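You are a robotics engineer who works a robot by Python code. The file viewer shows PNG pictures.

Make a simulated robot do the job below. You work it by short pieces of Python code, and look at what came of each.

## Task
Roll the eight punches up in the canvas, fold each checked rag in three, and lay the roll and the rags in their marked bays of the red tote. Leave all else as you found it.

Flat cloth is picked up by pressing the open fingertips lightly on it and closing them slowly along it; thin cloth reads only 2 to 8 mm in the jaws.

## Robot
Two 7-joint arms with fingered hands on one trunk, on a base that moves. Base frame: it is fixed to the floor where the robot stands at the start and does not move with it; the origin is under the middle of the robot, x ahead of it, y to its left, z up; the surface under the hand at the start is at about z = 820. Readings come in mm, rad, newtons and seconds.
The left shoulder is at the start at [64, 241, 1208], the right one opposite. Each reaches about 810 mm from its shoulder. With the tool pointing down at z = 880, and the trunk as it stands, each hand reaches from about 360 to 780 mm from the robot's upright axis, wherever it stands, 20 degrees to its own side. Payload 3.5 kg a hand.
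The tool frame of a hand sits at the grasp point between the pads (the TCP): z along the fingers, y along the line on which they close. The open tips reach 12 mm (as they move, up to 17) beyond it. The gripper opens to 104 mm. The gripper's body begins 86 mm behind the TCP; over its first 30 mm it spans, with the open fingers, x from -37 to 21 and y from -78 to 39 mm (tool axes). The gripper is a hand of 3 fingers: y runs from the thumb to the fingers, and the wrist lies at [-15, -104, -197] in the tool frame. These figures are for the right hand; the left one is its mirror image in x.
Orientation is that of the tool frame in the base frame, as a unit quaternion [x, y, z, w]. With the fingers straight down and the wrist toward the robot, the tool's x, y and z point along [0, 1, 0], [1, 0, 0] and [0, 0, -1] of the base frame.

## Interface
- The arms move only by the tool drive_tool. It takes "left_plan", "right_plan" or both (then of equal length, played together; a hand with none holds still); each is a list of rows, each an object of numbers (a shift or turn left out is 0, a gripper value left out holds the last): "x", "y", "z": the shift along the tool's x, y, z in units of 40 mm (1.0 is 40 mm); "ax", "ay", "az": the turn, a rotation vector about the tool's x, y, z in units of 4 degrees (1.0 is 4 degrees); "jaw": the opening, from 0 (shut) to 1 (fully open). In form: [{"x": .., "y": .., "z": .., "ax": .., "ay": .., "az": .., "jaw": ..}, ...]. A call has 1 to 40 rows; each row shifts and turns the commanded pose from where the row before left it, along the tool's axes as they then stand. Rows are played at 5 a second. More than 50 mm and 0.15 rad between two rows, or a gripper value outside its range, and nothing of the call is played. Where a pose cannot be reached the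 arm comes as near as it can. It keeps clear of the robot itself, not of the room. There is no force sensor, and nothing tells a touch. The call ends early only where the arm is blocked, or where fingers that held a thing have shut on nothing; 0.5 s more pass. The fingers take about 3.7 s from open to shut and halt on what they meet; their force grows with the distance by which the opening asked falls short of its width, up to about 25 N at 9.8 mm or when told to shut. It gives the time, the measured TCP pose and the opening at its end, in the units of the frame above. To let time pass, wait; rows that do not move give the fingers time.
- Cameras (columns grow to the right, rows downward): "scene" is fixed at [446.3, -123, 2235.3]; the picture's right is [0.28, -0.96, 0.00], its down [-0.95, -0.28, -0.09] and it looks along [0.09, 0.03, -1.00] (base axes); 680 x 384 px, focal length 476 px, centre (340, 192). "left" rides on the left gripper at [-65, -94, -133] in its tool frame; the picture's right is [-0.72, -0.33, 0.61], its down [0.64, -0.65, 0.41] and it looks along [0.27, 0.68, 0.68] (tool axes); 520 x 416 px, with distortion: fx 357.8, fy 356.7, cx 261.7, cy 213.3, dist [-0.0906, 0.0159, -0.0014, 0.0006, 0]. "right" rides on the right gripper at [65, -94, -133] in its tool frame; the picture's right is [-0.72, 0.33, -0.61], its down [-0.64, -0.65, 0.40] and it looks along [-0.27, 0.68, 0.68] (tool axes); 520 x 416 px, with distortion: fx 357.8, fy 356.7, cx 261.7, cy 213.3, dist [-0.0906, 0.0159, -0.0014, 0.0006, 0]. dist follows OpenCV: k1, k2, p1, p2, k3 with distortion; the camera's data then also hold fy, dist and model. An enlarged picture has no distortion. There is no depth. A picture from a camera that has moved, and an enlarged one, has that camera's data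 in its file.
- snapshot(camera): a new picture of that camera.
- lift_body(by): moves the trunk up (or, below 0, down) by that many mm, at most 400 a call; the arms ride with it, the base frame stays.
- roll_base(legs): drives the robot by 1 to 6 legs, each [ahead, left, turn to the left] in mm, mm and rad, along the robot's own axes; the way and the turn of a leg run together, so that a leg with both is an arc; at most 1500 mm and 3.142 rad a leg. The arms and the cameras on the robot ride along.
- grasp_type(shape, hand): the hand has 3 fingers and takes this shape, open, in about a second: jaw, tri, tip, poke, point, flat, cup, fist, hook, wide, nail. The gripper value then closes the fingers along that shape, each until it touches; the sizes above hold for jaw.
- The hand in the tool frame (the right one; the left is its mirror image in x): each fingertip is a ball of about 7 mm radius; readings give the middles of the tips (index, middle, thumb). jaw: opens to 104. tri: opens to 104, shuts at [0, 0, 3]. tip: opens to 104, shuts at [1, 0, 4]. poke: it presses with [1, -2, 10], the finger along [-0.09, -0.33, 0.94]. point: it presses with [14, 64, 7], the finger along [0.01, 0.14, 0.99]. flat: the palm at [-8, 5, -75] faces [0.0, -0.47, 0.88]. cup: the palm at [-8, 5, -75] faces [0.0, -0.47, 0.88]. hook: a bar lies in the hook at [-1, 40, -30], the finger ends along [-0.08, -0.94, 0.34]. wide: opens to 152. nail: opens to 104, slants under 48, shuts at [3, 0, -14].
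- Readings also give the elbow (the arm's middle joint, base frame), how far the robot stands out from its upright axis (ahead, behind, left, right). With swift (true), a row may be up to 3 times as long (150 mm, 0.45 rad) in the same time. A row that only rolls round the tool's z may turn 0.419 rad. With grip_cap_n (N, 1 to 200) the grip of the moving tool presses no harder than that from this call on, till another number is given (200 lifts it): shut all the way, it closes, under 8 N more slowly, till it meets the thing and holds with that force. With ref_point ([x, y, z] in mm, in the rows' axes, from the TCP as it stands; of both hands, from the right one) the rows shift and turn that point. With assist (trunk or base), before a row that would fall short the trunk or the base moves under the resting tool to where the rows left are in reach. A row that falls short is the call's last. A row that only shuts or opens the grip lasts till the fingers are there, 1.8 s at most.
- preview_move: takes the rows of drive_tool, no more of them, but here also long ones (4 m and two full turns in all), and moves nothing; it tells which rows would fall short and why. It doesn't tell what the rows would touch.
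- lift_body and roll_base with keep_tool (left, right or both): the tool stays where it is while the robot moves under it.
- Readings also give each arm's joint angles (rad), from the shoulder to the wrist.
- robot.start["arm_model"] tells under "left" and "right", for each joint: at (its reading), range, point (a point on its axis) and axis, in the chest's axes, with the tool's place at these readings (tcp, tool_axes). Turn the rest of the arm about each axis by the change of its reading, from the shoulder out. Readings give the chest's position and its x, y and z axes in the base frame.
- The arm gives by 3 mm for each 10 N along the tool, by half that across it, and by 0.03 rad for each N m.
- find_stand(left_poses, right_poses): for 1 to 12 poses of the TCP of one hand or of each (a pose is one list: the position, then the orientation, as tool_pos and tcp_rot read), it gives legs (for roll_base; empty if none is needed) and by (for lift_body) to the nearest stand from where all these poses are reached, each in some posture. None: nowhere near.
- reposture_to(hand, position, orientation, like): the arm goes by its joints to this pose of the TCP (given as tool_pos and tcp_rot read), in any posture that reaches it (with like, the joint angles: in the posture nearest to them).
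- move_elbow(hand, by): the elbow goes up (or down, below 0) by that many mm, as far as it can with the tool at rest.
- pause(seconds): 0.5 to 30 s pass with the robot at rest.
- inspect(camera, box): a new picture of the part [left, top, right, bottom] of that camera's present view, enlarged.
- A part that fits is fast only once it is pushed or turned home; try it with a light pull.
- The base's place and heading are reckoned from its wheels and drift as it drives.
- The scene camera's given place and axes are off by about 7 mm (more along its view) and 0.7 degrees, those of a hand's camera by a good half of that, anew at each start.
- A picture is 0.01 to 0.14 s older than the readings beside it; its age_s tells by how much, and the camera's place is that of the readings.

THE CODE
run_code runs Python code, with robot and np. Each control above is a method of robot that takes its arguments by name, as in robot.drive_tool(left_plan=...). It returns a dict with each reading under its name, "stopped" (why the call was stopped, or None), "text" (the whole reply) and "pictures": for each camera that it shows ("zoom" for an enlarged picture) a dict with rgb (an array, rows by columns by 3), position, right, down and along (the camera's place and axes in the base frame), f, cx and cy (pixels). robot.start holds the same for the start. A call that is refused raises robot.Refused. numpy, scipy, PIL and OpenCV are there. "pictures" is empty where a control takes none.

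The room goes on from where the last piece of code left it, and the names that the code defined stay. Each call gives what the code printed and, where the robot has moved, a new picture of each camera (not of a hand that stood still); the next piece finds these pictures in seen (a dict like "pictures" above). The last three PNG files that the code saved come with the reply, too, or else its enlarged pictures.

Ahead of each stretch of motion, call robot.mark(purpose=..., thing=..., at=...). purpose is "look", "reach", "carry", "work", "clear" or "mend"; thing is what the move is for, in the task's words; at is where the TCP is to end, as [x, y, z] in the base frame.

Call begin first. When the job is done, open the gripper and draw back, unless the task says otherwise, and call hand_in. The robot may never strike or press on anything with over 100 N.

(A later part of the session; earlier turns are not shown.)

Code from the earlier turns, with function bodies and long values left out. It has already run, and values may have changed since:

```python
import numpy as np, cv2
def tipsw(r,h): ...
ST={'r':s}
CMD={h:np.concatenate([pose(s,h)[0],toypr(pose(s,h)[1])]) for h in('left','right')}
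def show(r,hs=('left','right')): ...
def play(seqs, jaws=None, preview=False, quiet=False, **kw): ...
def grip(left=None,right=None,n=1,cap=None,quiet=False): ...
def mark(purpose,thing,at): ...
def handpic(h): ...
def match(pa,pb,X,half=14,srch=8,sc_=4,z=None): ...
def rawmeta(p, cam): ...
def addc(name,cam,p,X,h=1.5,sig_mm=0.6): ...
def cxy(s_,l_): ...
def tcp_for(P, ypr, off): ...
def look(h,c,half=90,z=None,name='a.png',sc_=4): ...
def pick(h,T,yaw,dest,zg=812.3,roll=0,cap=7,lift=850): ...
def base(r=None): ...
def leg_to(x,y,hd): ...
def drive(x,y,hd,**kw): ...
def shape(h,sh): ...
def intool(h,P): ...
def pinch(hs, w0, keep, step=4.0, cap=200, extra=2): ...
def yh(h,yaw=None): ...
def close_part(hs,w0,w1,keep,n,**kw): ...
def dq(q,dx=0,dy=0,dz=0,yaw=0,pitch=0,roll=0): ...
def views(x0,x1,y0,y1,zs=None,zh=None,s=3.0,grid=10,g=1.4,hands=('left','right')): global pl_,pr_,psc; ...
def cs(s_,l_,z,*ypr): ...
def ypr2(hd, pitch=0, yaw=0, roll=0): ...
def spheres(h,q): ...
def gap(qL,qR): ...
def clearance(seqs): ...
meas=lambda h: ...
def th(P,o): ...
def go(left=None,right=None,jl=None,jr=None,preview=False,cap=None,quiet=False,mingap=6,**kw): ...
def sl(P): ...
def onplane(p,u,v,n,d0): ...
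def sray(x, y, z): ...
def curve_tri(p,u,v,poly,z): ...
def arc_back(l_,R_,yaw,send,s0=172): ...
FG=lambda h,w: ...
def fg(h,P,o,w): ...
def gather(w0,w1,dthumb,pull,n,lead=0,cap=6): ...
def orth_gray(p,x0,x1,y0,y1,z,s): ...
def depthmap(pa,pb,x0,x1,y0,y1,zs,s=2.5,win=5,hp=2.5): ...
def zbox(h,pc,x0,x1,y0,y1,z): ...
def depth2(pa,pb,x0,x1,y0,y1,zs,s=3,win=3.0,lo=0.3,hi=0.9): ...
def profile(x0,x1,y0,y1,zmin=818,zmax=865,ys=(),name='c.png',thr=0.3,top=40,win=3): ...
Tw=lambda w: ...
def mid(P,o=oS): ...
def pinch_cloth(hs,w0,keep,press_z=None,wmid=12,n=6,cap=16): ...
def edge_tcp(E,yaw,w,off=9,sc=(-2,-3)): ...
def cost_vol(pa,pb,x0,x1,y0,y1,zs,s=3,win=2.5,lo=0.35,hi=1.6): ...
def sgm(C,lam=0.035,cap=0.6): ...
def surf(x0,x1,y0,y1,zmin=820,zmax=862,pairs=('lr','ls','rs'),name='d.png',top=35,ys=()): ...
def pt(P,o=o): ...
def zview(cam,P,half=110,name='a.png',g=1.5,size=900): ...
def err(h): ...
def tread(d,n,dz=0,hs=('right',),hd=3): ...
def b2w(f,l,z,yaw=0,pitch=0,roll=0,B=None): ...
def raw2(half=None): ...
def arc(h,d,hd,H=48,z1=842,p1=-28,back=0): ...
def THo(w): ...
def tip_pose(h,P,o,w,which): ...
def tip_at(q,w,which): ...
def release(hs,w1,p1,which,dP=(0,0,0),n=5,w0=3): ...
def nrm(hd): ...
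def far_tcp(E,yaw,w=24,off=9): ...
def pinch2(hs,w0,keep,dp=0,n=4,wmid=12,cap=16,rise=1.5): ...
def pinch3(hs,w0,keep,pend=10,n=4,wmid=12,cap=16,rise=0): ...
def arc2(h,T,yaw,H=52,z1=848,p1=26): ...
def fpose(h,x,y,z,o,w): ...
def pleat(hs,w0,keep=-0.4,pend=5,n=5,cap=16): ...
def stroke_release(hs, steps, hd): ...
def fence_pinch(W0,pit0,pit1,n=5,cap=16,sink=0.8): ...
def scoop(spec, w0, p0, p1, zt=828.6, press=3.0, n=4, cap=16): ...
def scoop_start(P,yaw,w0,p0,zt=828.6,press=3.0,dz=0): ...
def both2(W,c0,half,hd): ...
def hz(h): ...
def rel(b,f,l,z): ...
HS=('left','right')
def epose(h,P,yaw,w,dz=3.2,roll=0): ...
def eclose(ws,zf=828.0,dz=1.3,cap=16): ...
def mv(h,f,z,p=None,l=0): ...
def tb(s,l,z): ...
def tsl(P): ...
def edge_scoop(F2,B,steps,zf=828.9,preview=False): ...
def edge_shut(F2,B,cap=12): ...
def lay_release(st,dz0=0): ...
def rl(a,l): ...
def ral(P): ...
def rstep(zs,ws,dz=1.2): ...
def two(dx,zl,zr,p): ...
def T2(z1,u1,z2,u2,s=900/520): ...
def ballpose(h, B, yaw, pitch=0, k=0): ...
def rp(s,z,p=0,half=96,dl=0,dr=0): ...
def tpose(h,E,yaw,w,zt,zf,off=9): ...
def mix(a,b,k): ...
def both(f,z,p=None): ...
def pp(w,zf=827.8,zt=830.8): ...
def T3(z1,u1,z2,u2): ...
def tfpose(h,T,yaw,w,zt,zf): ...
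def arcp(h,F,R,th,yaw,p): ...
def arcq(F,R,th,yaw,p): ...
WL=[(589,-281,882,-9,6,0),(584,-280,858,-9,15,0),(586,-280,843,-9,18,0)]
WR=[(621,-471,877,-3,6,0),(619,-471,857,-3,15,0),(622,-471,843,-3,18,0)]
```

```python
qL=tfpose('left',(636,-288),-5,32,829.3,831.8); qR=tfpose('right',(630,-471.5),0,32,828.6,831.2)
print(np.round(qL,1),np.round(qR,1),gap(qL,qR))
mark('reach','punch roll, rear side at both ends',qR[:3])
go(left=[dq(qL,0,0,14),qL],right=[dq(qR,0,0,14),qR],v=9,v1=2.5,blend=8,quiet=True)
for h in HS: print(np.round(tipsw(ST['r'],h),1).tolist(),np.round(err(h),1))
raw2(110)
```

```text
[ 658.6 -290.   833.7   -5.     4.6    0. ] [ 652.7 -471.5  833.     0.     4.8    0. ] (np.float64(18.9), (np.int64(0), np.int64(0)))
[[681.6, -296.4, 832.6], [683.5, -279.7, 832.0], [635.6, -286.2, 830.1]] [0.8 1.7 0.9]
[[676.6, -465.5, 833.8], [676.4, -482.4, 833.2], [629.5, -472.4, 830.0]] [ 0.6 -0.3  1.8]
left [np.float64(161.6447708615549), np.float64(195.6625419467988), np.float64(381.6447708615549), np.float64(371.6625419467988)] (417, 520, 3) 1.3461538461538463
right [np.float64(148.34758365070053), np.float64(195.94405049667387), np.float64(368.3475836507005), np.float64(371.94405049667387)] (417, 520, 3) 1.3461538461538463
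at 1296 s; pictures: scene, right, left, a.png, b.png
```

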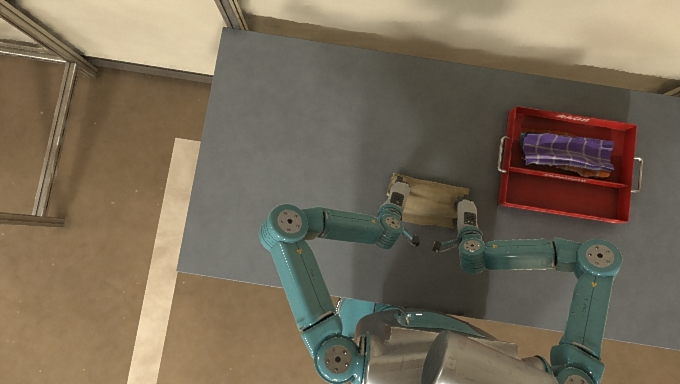

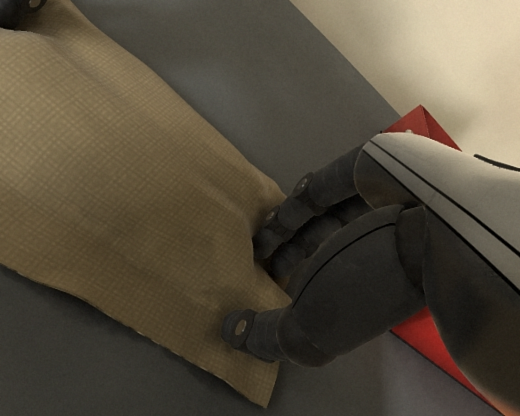

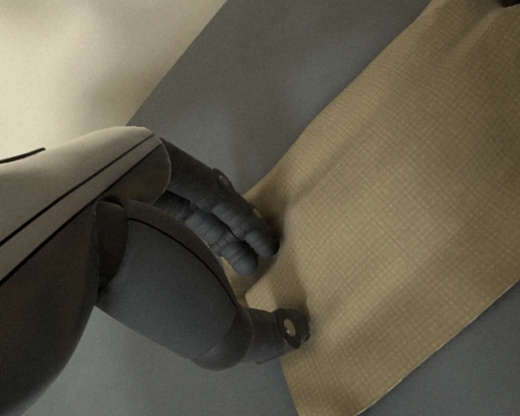

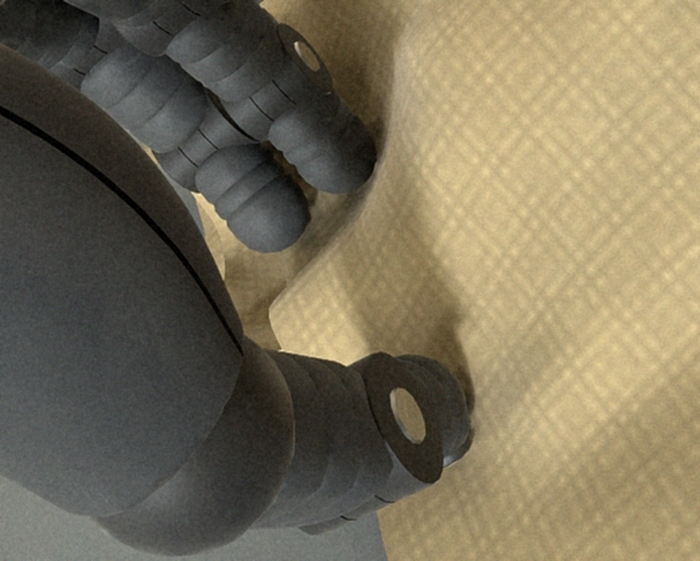

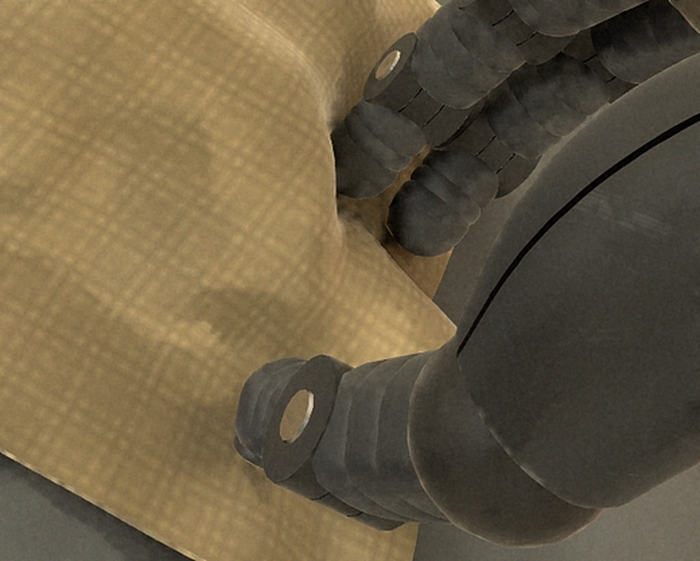

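```python
pleat(HS,32,keep=0.45,pend=3,n=6,cap=24)
for h in HS: print(ST['r'][h+'_fingertips'])
raw2(100)
```

```text
mid [830.5 830.8 830.7] [ 0.6  1.9 -1. ]
mid [831.1 831.7 831.8] [ 0.2 -0.4  0.2]
L t 1298.6 pos [ 663.1 -289.3  832.6] ypr [-5.2  7.5 -0.1] err [-0.   1.1 -1.1] w 6.0 el [488.9, -18.0, 1144.0] q [1.5, 0.63, -2.06, 2.06, 0.25, -1.14, 1.78]
R t 1298.6 pos [ 657.7 -471.3  832.8] ypr [0.1 7.8 0.2] err [ 0.5  0.2 -0.2] w 6.2 el [574.0, -745.0, 1111.0] q [1.39, 0.4, -1.96, 2.02, 0.33, -1.54, 1.98]
[[-5.1, 10.2, 2.7], [11.1, 5.9, 1.6], [0.6, -5.0, 1.1]]
[[4.0, 10.3, 4.0], [-10.4, 8.2, 3.1], [-0.3, -4.7, 1.1]]
left [np.float64(171.38412493428217), np.float64(203.3275794603743), np.float64(371.38412493428217), np.float64(363.3275794603743)] (417, 520, 3) 1.3461538461538463
right [np.float64(157.89198347887918), np.float64(203.92198855568716), np.float64(357.8919834788792), np.float64(363.92198855568716)] (417, 520, 3) 1.3461538461538463
at 1299 s; pictures: scene, right, left, a.png, b.png
```

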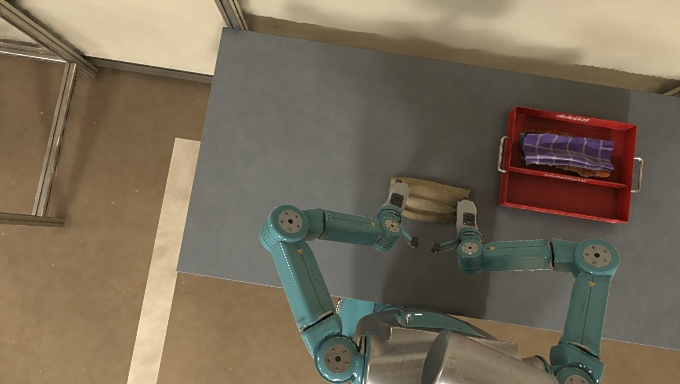

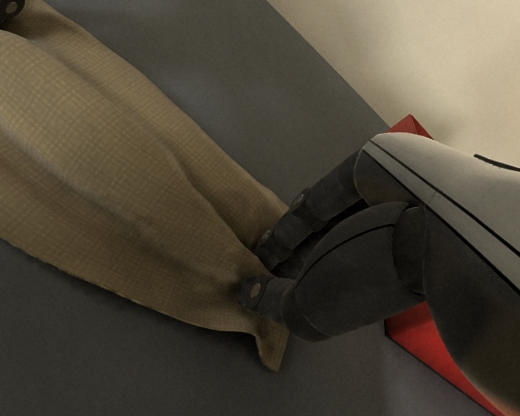

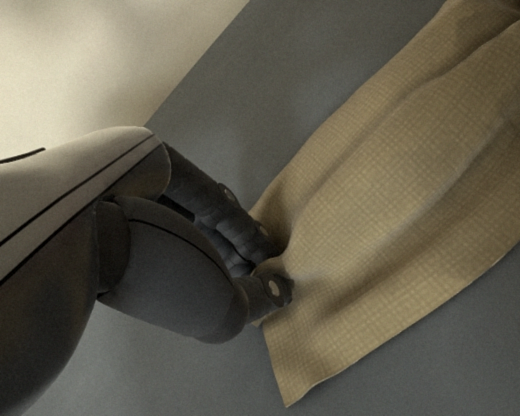

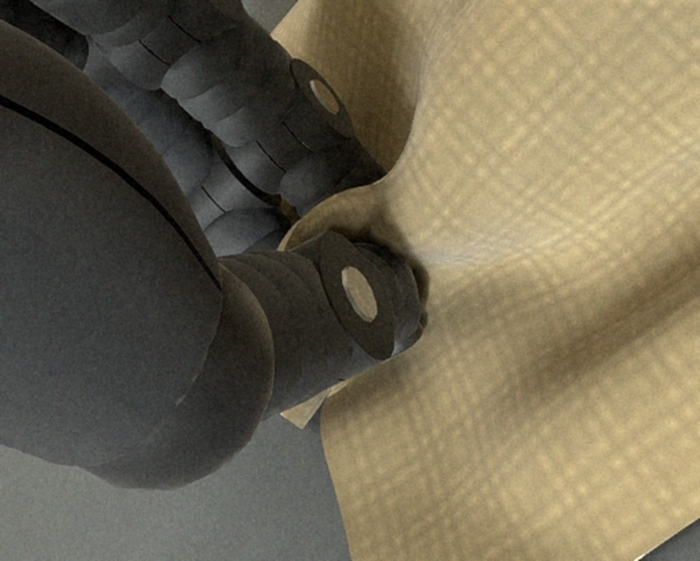

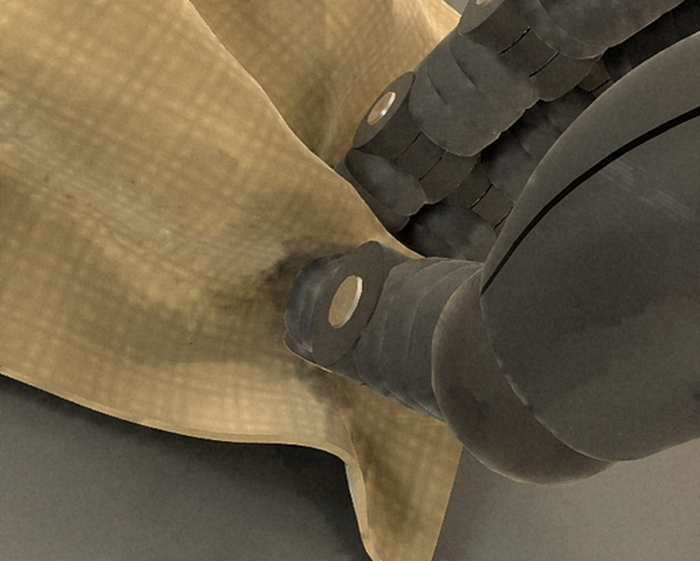

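```python
mark('work','punch roll, rolled forward',(660,-471,856))
go(left=[dq(CMD['left'],2,0,24)],right=[dq(CMD['right'],2,0,23)],v=5,v0=3,v1=3,cap=25)
for h in HS: print(ST['r'][h+'_fingertips'])
raw2(130)
zs=zview('scene',[655,-345,835],36,'c.png',g=1.6,size=1000)
```

```text
L t 1300.1 pos [ 665.9 -288.5  856.3] ypr [-5.2  7.5 -0.1] err [ 0.8  1.9 -1.4] w 0.0 el [489.0, -13.0, 1157.0] q [1.55, 0.65, -2.03, 2.11, 0.31, -1.16, 1.74]
R t 1300.1 pos [ 660.  -471.5  855. ] ypr [0.  7.8 0. ] err [ 0.8  0.  -1. ] w 4.4 el [577.0, -749.0, 1121.0] q [1.43, 0.42, -1.92, 2.07, 0.38, -1.57, 1.95]
[[-14.0, 5.9, 3.7], [11.3, 3.9, 2.2], [-2.4, -3.5, 1.2]]
[[5.8, 10.0, 3.1], [-12.4, 6.5, 2.7], [1.2, -4.3, 0.9]]
left [np.float64(141.56690822524286), np.float64(179.56654273865337), np.float64(401.56690822524286), np.float64(387.56654273865337)] (417, 520, 3) 1.3461538461538463
right [np.float64(127.9613177923747), np.float64(180.09415328700698), np.float64(387.9613177923747), np.float64(388.094153287007)] (417, 520, 3) 1.3461538461538463
scene [np.float64(393.1135484782466), np.float64(170.20846579045642), np.float64(465.1135484782466), np.float64(227.80846579045644)] (384, 680, 3) 1.4705882352941178
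at 1300 s; pictures: scene, right, left, a.png, b.png, c.png
```

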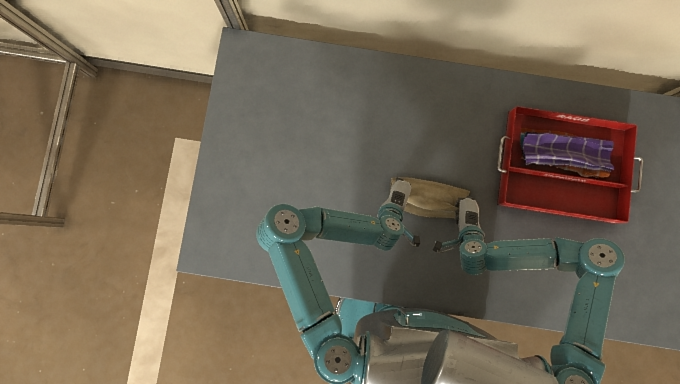

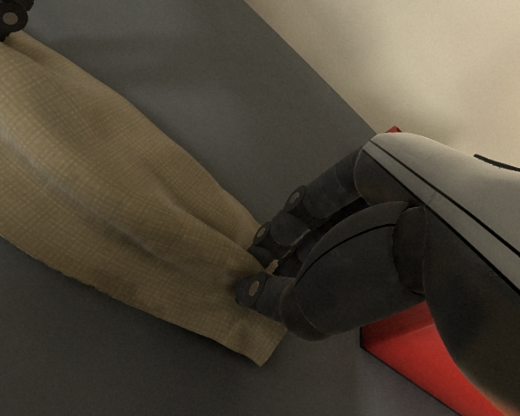

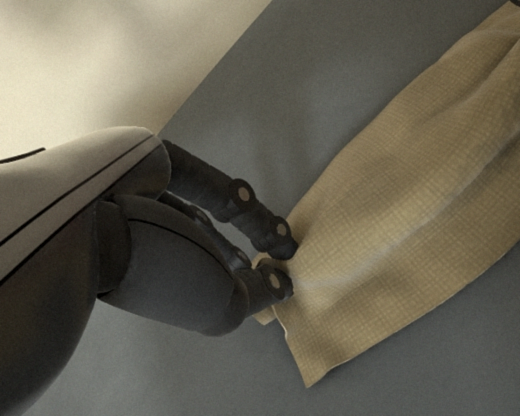

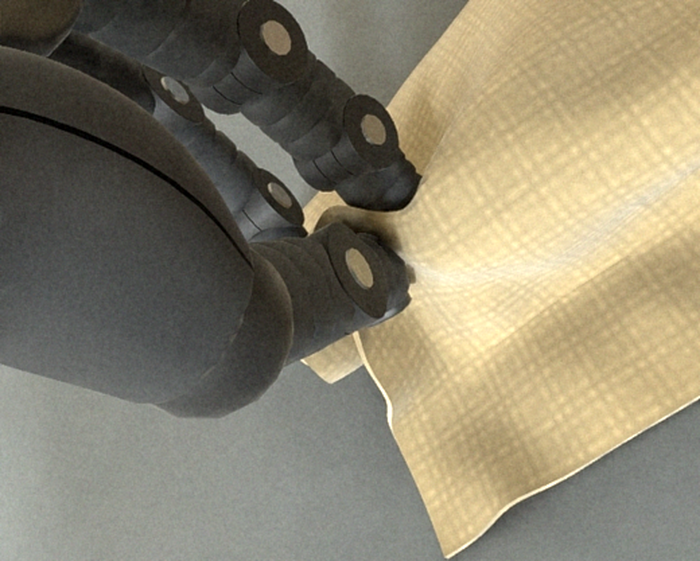

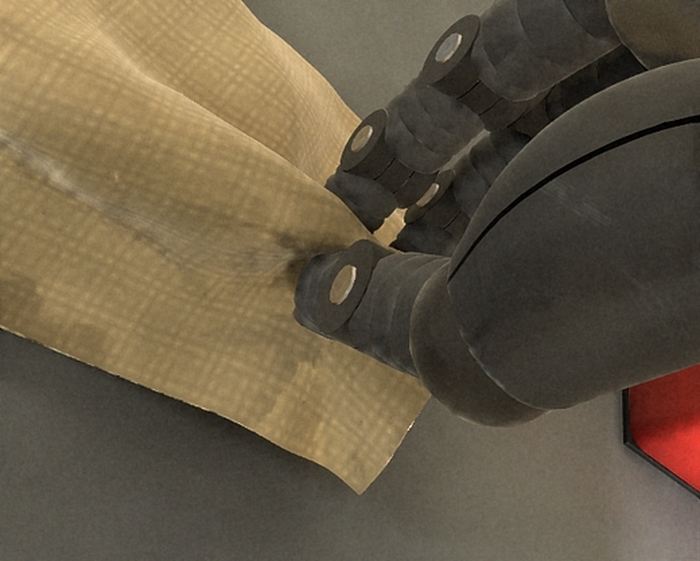

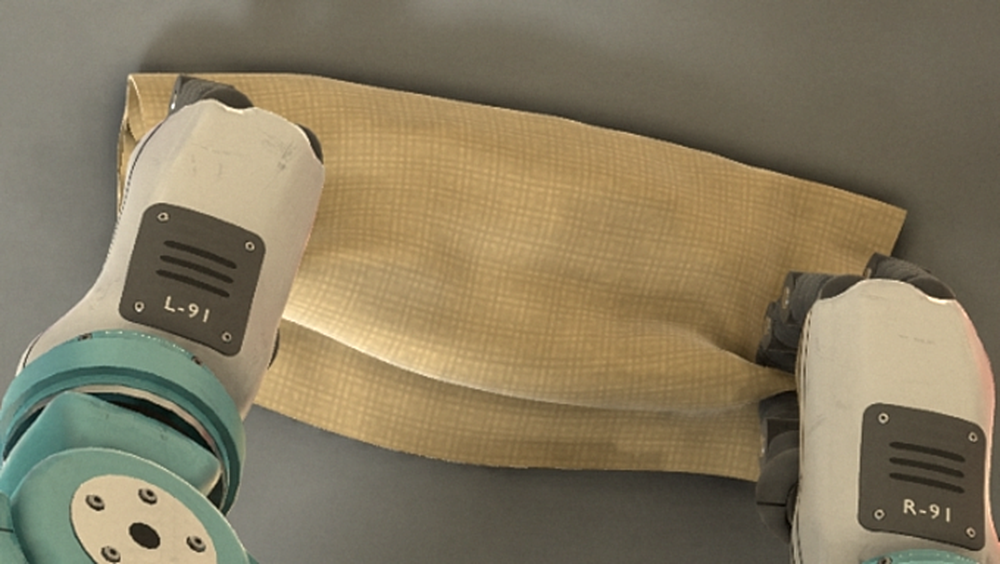

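```python
mark('work','punch roll, rolled forward',(685,-472,880))
go(left=[(675,-290.5,872,-5,6,0),(692,-291,882,-5,4,0)],right=[(669,-471.5,870,0,6,0),(686,-472,880,0,4,0)],v=5,v0=3,v1=3,cap=25,blend=10)
for h in HS: print(ST['r'][h+'_fingertips'])
views(600,800,-530,-240,zs=835,zh=830,s=3.2)
```

```text
L t 1302.3 pos [ 692.9 -289.4  880.5] ypr [-5.   4.1 -0.1] err [ 0.9  1.6 -1.5] w 0.0 el [498.0, -20.0, 1183.0] q [1.65, 0.62, -2.0, 2.02, 0.53, -1.09, 1.63]
R t 1302.3 pos [ 687.  -472.1  879.1] ypr [-0.   4.   0.1] err [ 1.  -0.1 -0.9] w 4.2 el [581.0, -756.0, 1145.0] q [1.5, 0.44, -1.85, 2.01, 0.54, -1.48, 1.84]
[[-13.5, 6.4, 3.9], [12.5, 3.6, 2.2], [-2.1, -2.2, 1.2]]
[[5.8, 10.0, 3.1], [-12.4, 6.5, 2.7], [2.2, -4.7, 1.3]]
[ 585.3 -343.8 1006.3] [ 579.9 -405.  1009.1]
at 1302 s; pictures: scene, right, left, c.png, a.png, b.png
```

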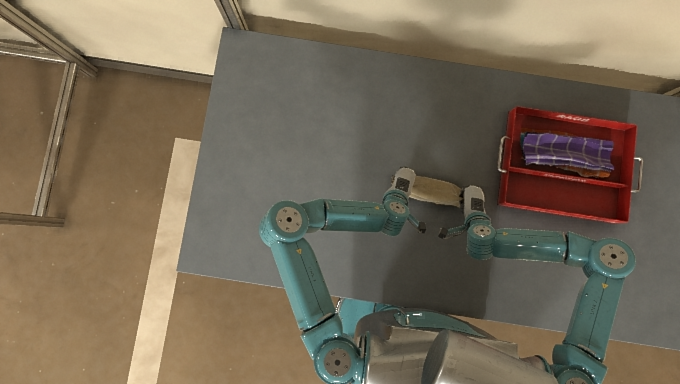

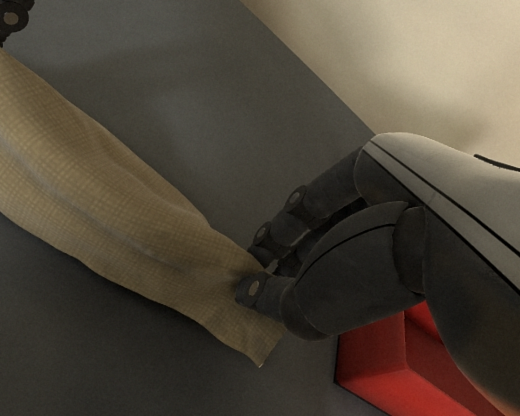

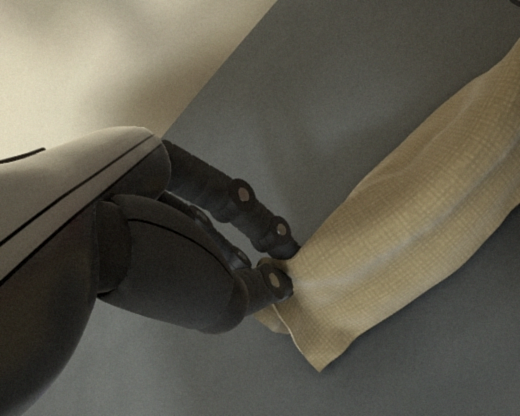

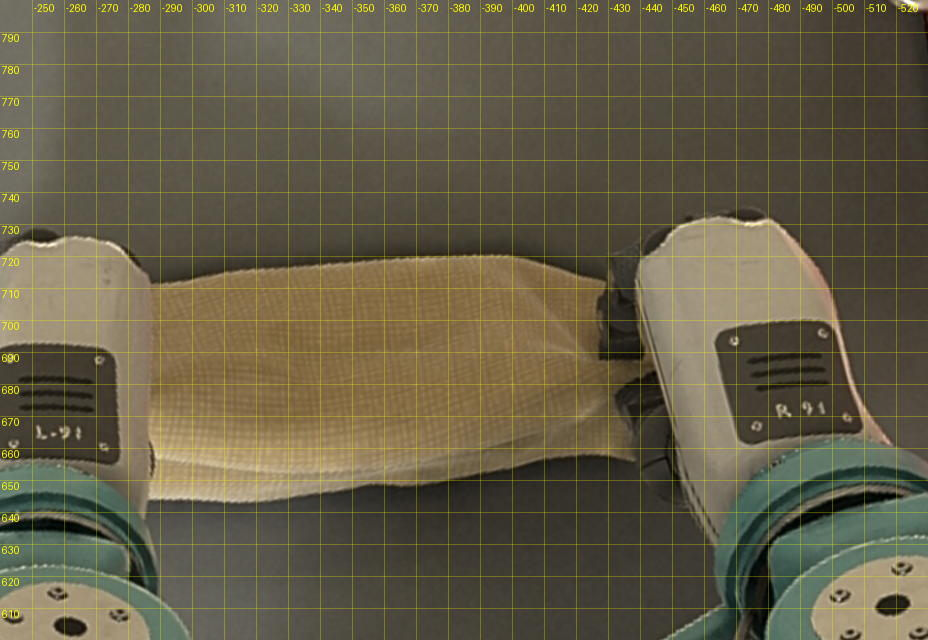

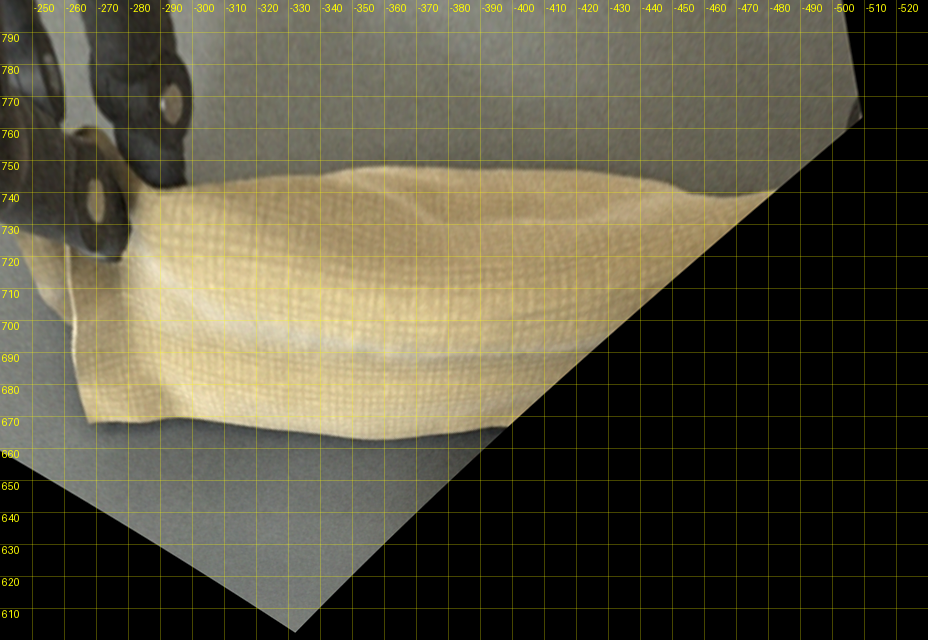

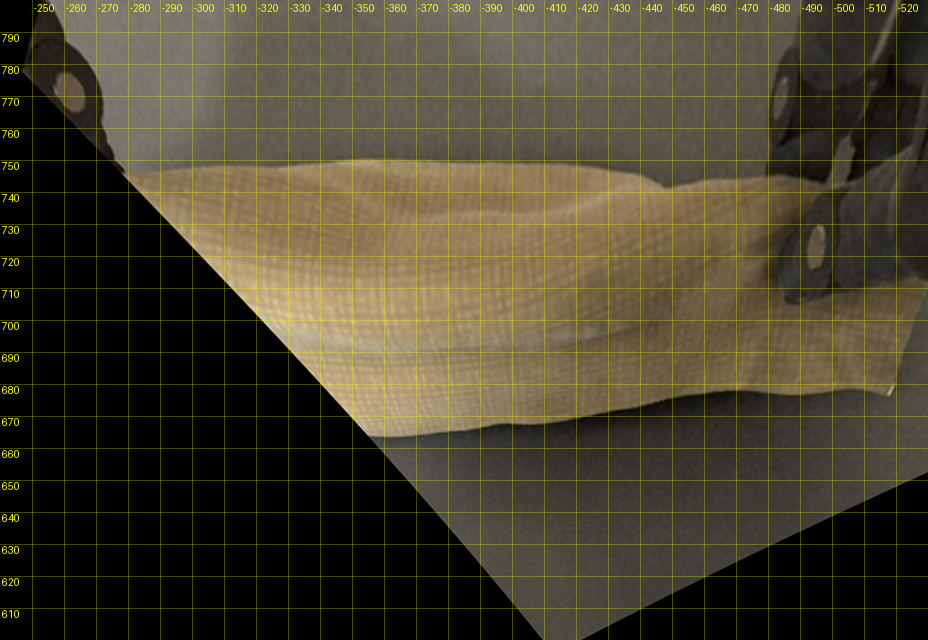

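```python
mark('work','punch roll, rolled forward',(722,-473,856))
go(left=[(712,-291,876,-5,2,0),(727,-291,857,-5,0,0)],right=[(706,-472.5,874,0,2,0),(722,-473,856,0,0,0)],v=5,v0=3,v1=3,cap=25,blend=10)
for h in HS: print(ST['r'][h+'_fingertips'])
views(600,800,-530,-240,zs=835,zh=830,s=3.2)
```

```text
L t 1304.6 pos [ 727.2 -289.5  856.1] ypr [-4.9  0.2 -0.3] err [ 0.2  1.5 -0.9] w 0.0 el [510.0, -40.0, 1175.0] q [1.62, 0.55, -2.0, 1.79, 0.66, -0.96, 1.5]
R t 1304.6 pos [ 722.2 -472.7  855.9] ypr [0.2 0.1 0.2] err [ 0.2  0.3 -0.1] w 4.2 el [581.0, -752.0, 1141.0] q [1.48, 0.43, -1.84, 1.81, 0.62, -1.31, 1.72]
[[-13.5, 6.4, 3.9], [12.5, 3.6, 2.2], [-2.1, -2.2, 1.2]]
[[5.7, 8.7, 3.3], [-12.4, 6.5, 2.7], [2.2, -4.7, 1.3]]
[ 628.5 -344.1  988.7] [ 624.1 -406.1  993.1]
at 1305 s; pictures: scene, right, left, c.png, a.png, b.png
```

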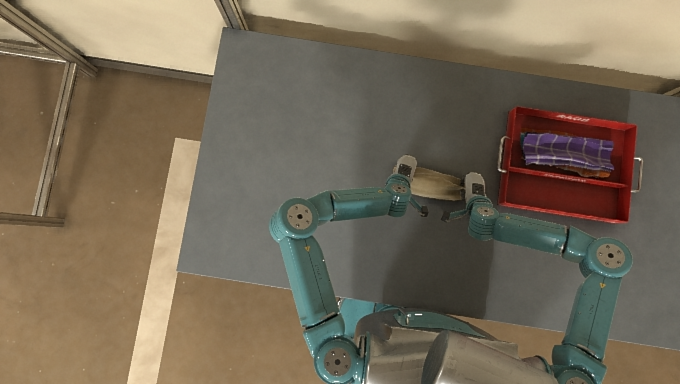

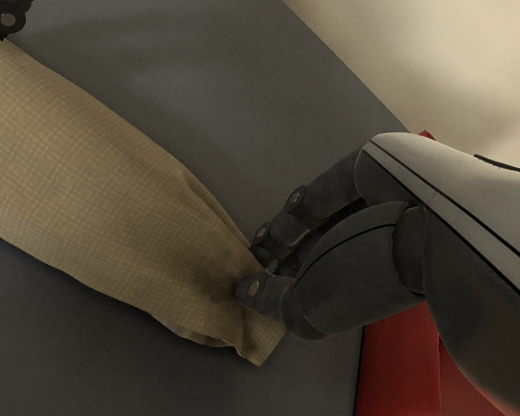

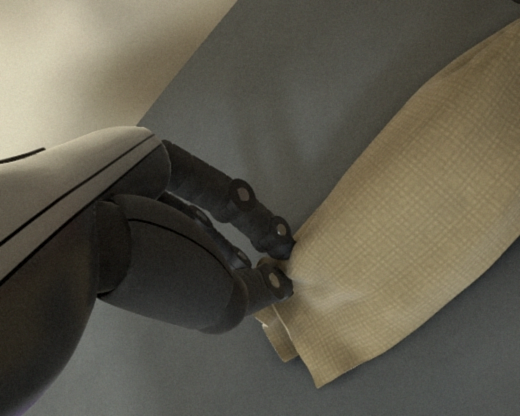

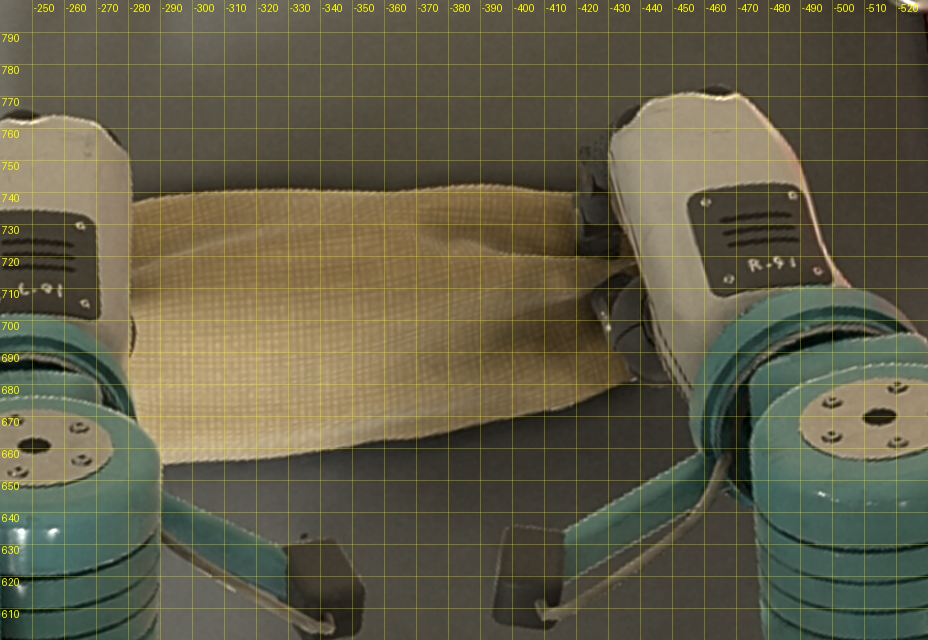

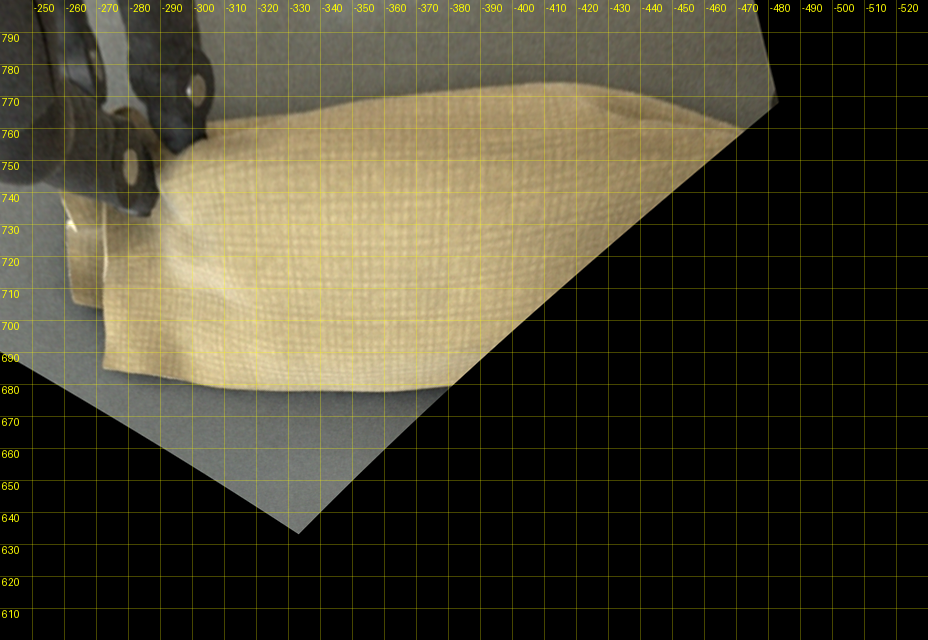

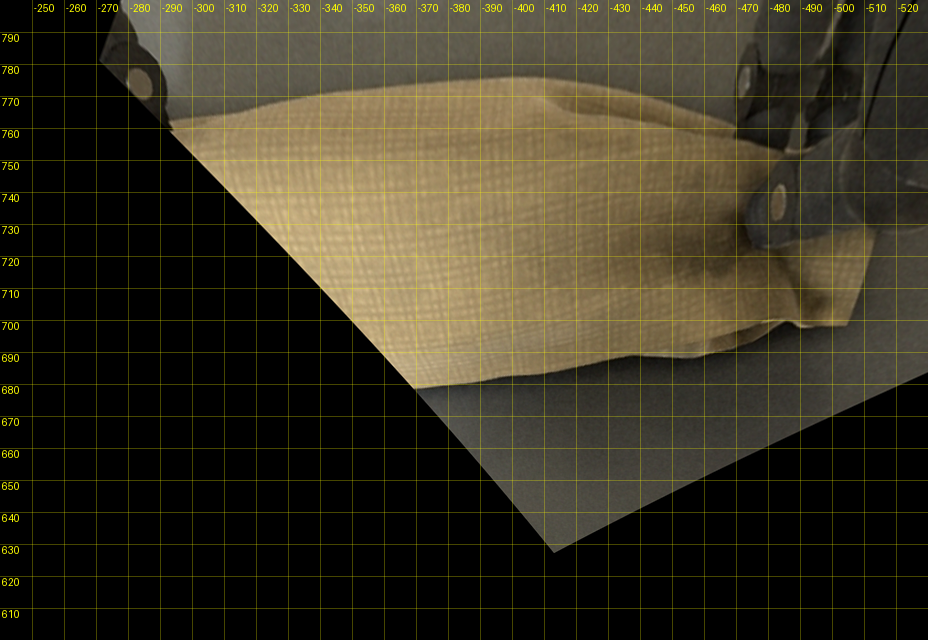

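```python
go(left=[(728,-290,847,-5,0,0)],right=[(724,-474,846,0,0,0)],v=5,v0=3,v1=3,cap=25,quiet=True)
mark('clear','punch roll',(724,-474,880))
play({h:np.array([CMD[h]]*3) for h in HS},{h:{0:12,1:20,2:28} for h in HS},quiet=True)
go(left=[dq(CMD['left'],0,2,20),(718,-285,886,-7,0,0)],right=[dq(CMD['right'],0,-2,20),(716,-477,886,2,0,0)],jl={1:60},jr={1:60},v=10,v1=4,blend=10)
views(620,820,-530,-240,zs=835,zh=830,s=3.2)
```

```text
L t 1309.0 pos [ 718.1 -283.2  884.6] ypr [-6.6  0.2  0.1] err [ 0.1  1.8 -1.4] w 58.8 el [503.0, -26.0, 1194.0] q [1.69, 0.6, -1.99, 1.88, 0.71, -0.98, 1.46]
R t 1309.0 pos [ 716.  -477.3  885.2] ypr [ 1.9 -0.1  0.1] err [ 0.  -0.3 -0.8] w 58.8 el [581.0, -764.0, 1158.0] q [1.54, 0.47, -1.82, 1.9, 0.67, -1.34, 1.69]
[ 617.6 -335.7 1016.8] [ 616.5 -413.6 1022.8]
at 1309 s; pictures: scene, right, left, c.png, a.png, b.png
```

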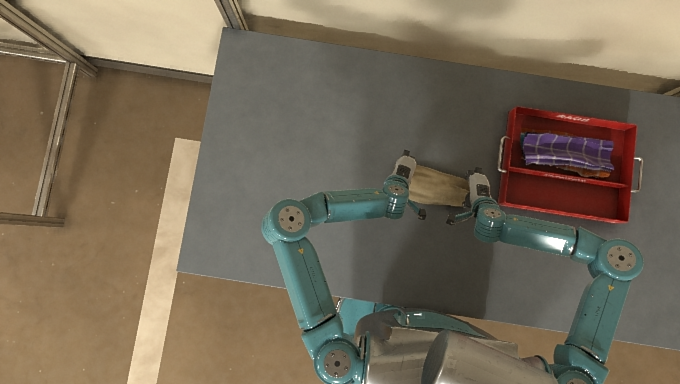

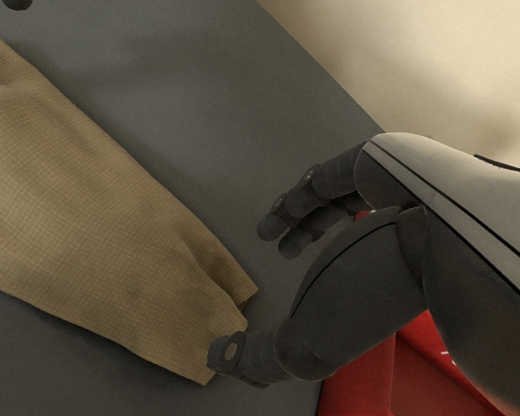

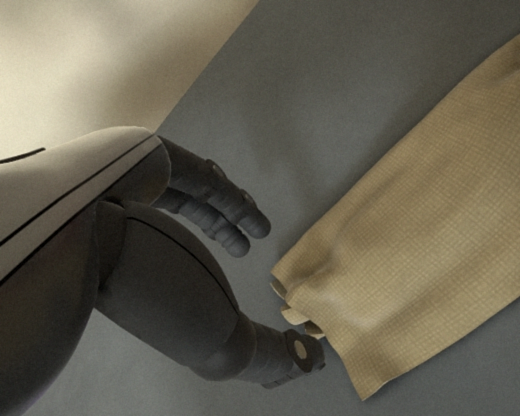

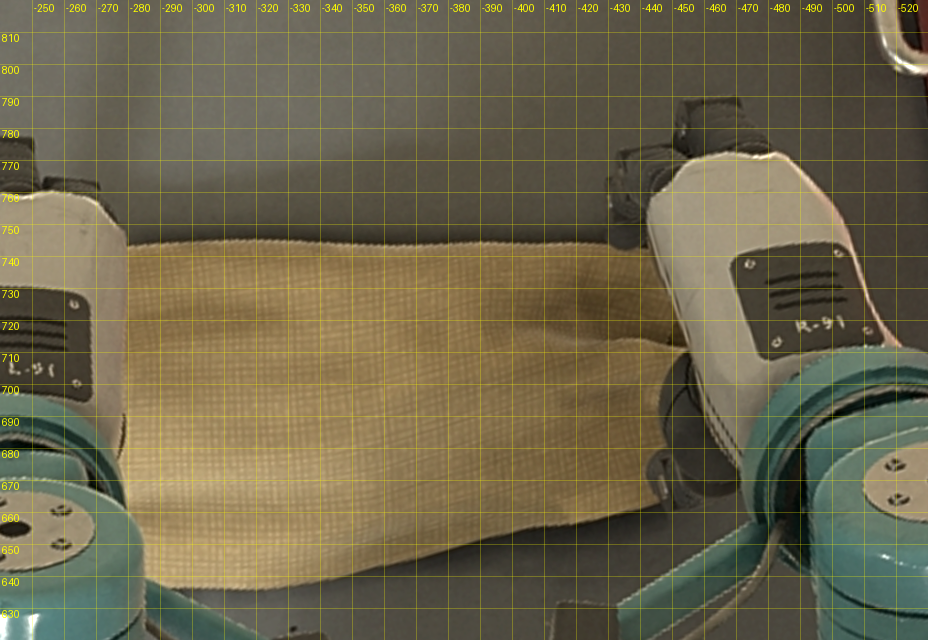

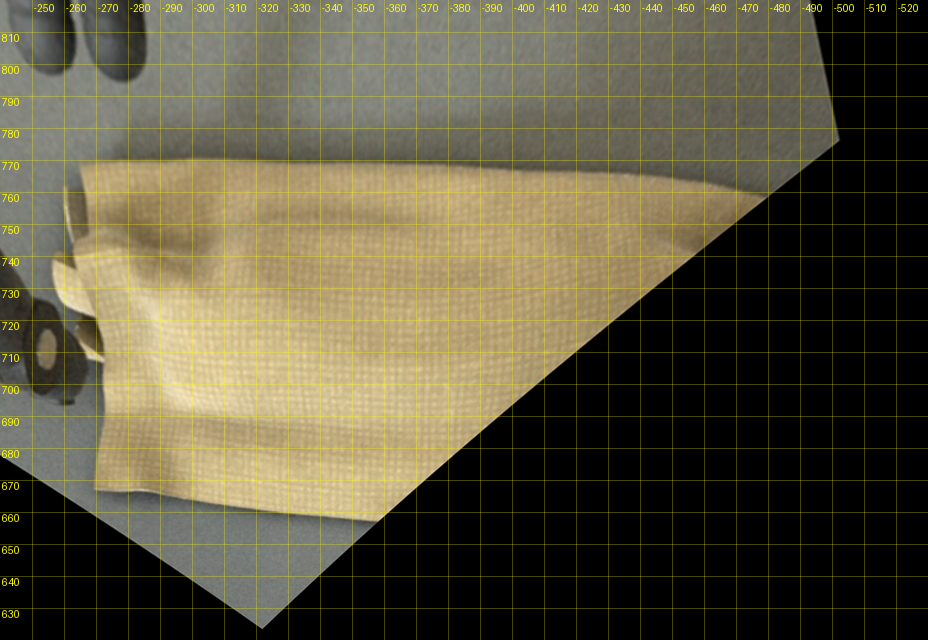

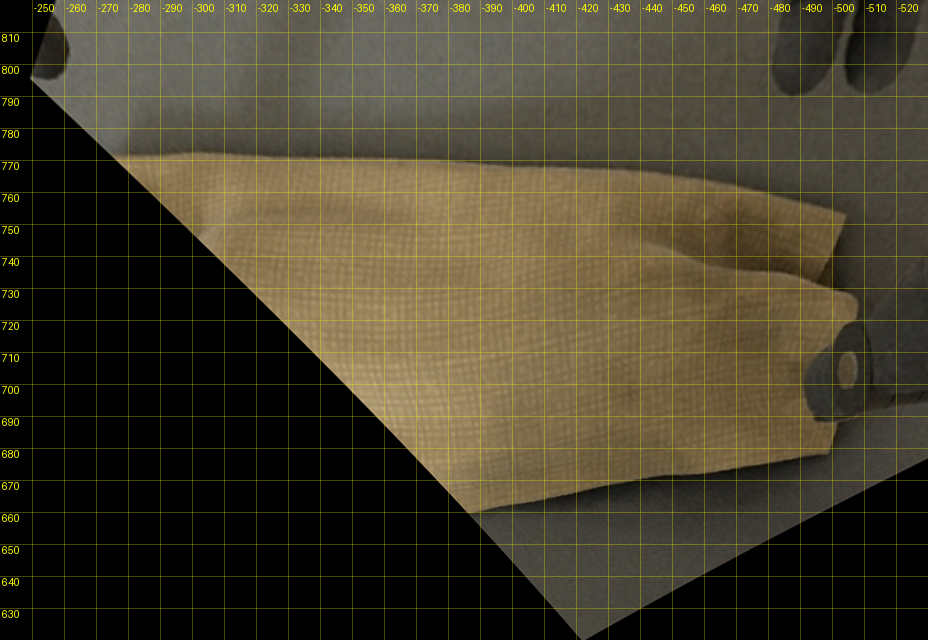

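```python
zl=zview('left',[735,-268,832],60,'a.png',g=1.6,size=1000)
zr=zview('right',[725,-490,832],70,'b.png',g=2.0,size=1000)
zs=zview('scene',[700,-345,835],36,'c.png',g=1.6,size=1000)
```

```text
left [np.float64(234.08665007495642), np.float64(255.20481705736637), np.float64(354.0866500749564), np.float64(351.20481705736637)] (417, 520, 3) 1.9230769230769231
right [np.float64(157.70129446259705), np.float64(252.52139514514766), np.float64(297.70129446259705), np.float64(364.52139514514766)] (417, 520, 3) 1.9230769230769231
scene [np.float64(397.20279838284466), np.float64(155.7983517415914), np.float64(469.20279838284466), np.float64(213.39835174159143)] (384, 680, 3) 1.4705882352941178
at 1309 s; pictures: a.png, b.png, c.png
```

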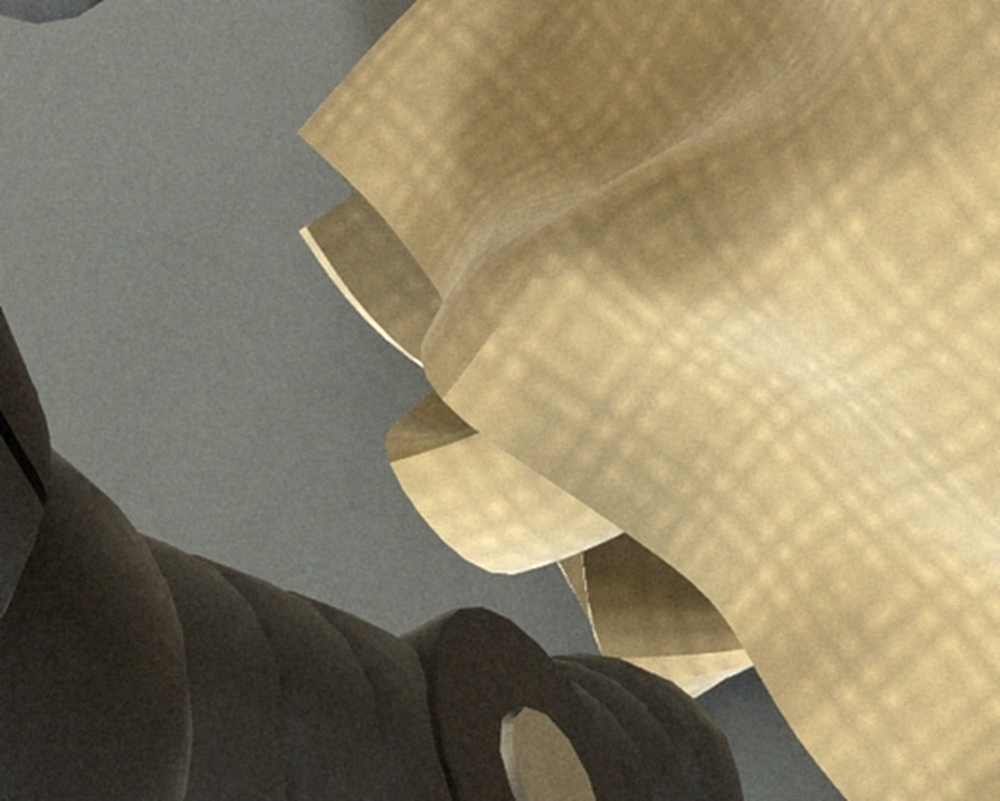

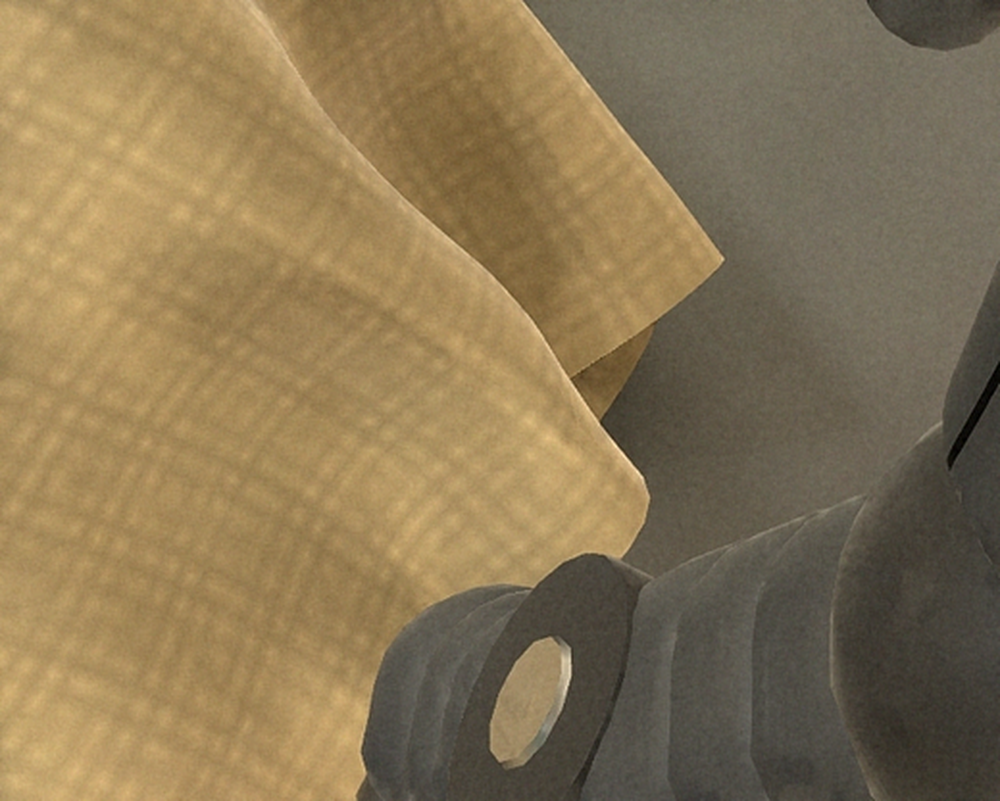

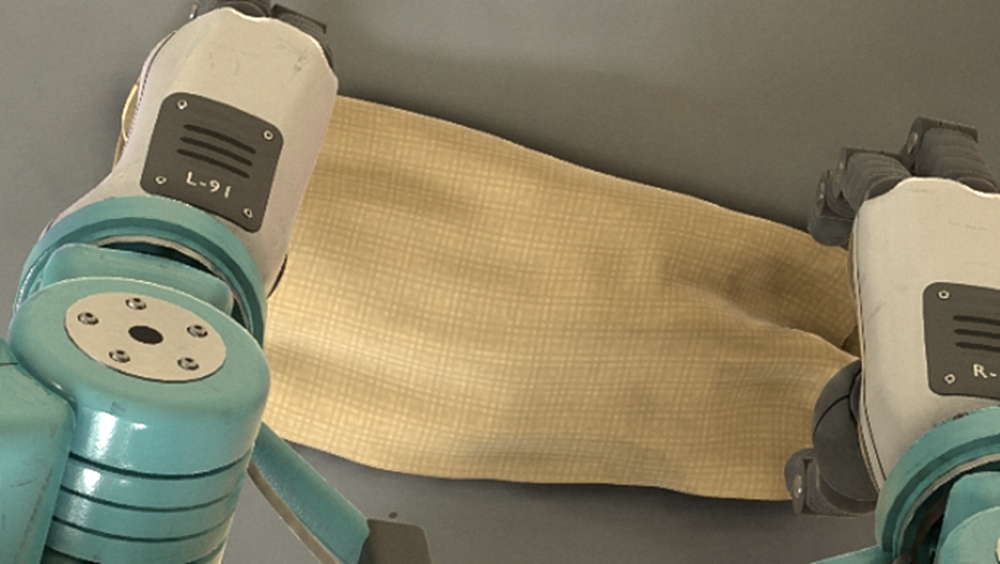

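```python
qL=tfpose('left',(674,-289),-5,32,829.3,832.5); qR=tfpose('right',(667,-473.5),0,32,828.8,832)
print(np.round(qL,1),np.round(qR,1),gap(qL,qR))
mark('reach','punch roll, rear side at both ends',qR[:3])
go(left=[dq(qL,3,0,30),dq(qL,0,0,14),qL],right=[dq(qR,3,0,30),dq(qR,0,0,14),qR],jl=32,jr=32,v=7,v1=2.5,blend=8,quiet=True)
for h in HS: print(np.round(tipsw(ST['r'],h),1).tolist(),np.round(err(h),1),ST['r'][h+'_gripper_width'])
raw2(110)
```

```text
[ 696.6 -291.   834.    -5.     5.5    0. ] [ 689.7 -473.5  833.5    0.     5.5    0. ] (np.float64(20.1), (np.int64(0), np.int64(0)))
[[719.9, -298.6, 833.2], [721.7, -282.0, 833.1], [674.4, -288.0, 829.9]] [0.8 0.8 0.9] 32.8
[[710.4, -468.2, 832.1], [710.1, -484.4, 832.6], [672.5, -473.6, 830.3]] [ 0.3 -0.3  0.3] 28.0
left [np.float64(161.91441381254958), np.float64(195.27315753036225), np.float64(381.9144138125496), np.float64(371.27315753036225)] (417, 520, 3) 1.3461538461538463
right [np.float64(147.7781928756267), np.float64(196.4097544780925), np.float64(367.7781928756267), np.float64(372.4097544780925)] (417, 520, 3) 1.3461538461538463
at 1312 s; pictures: scene, right, left, a.png, b.png
```

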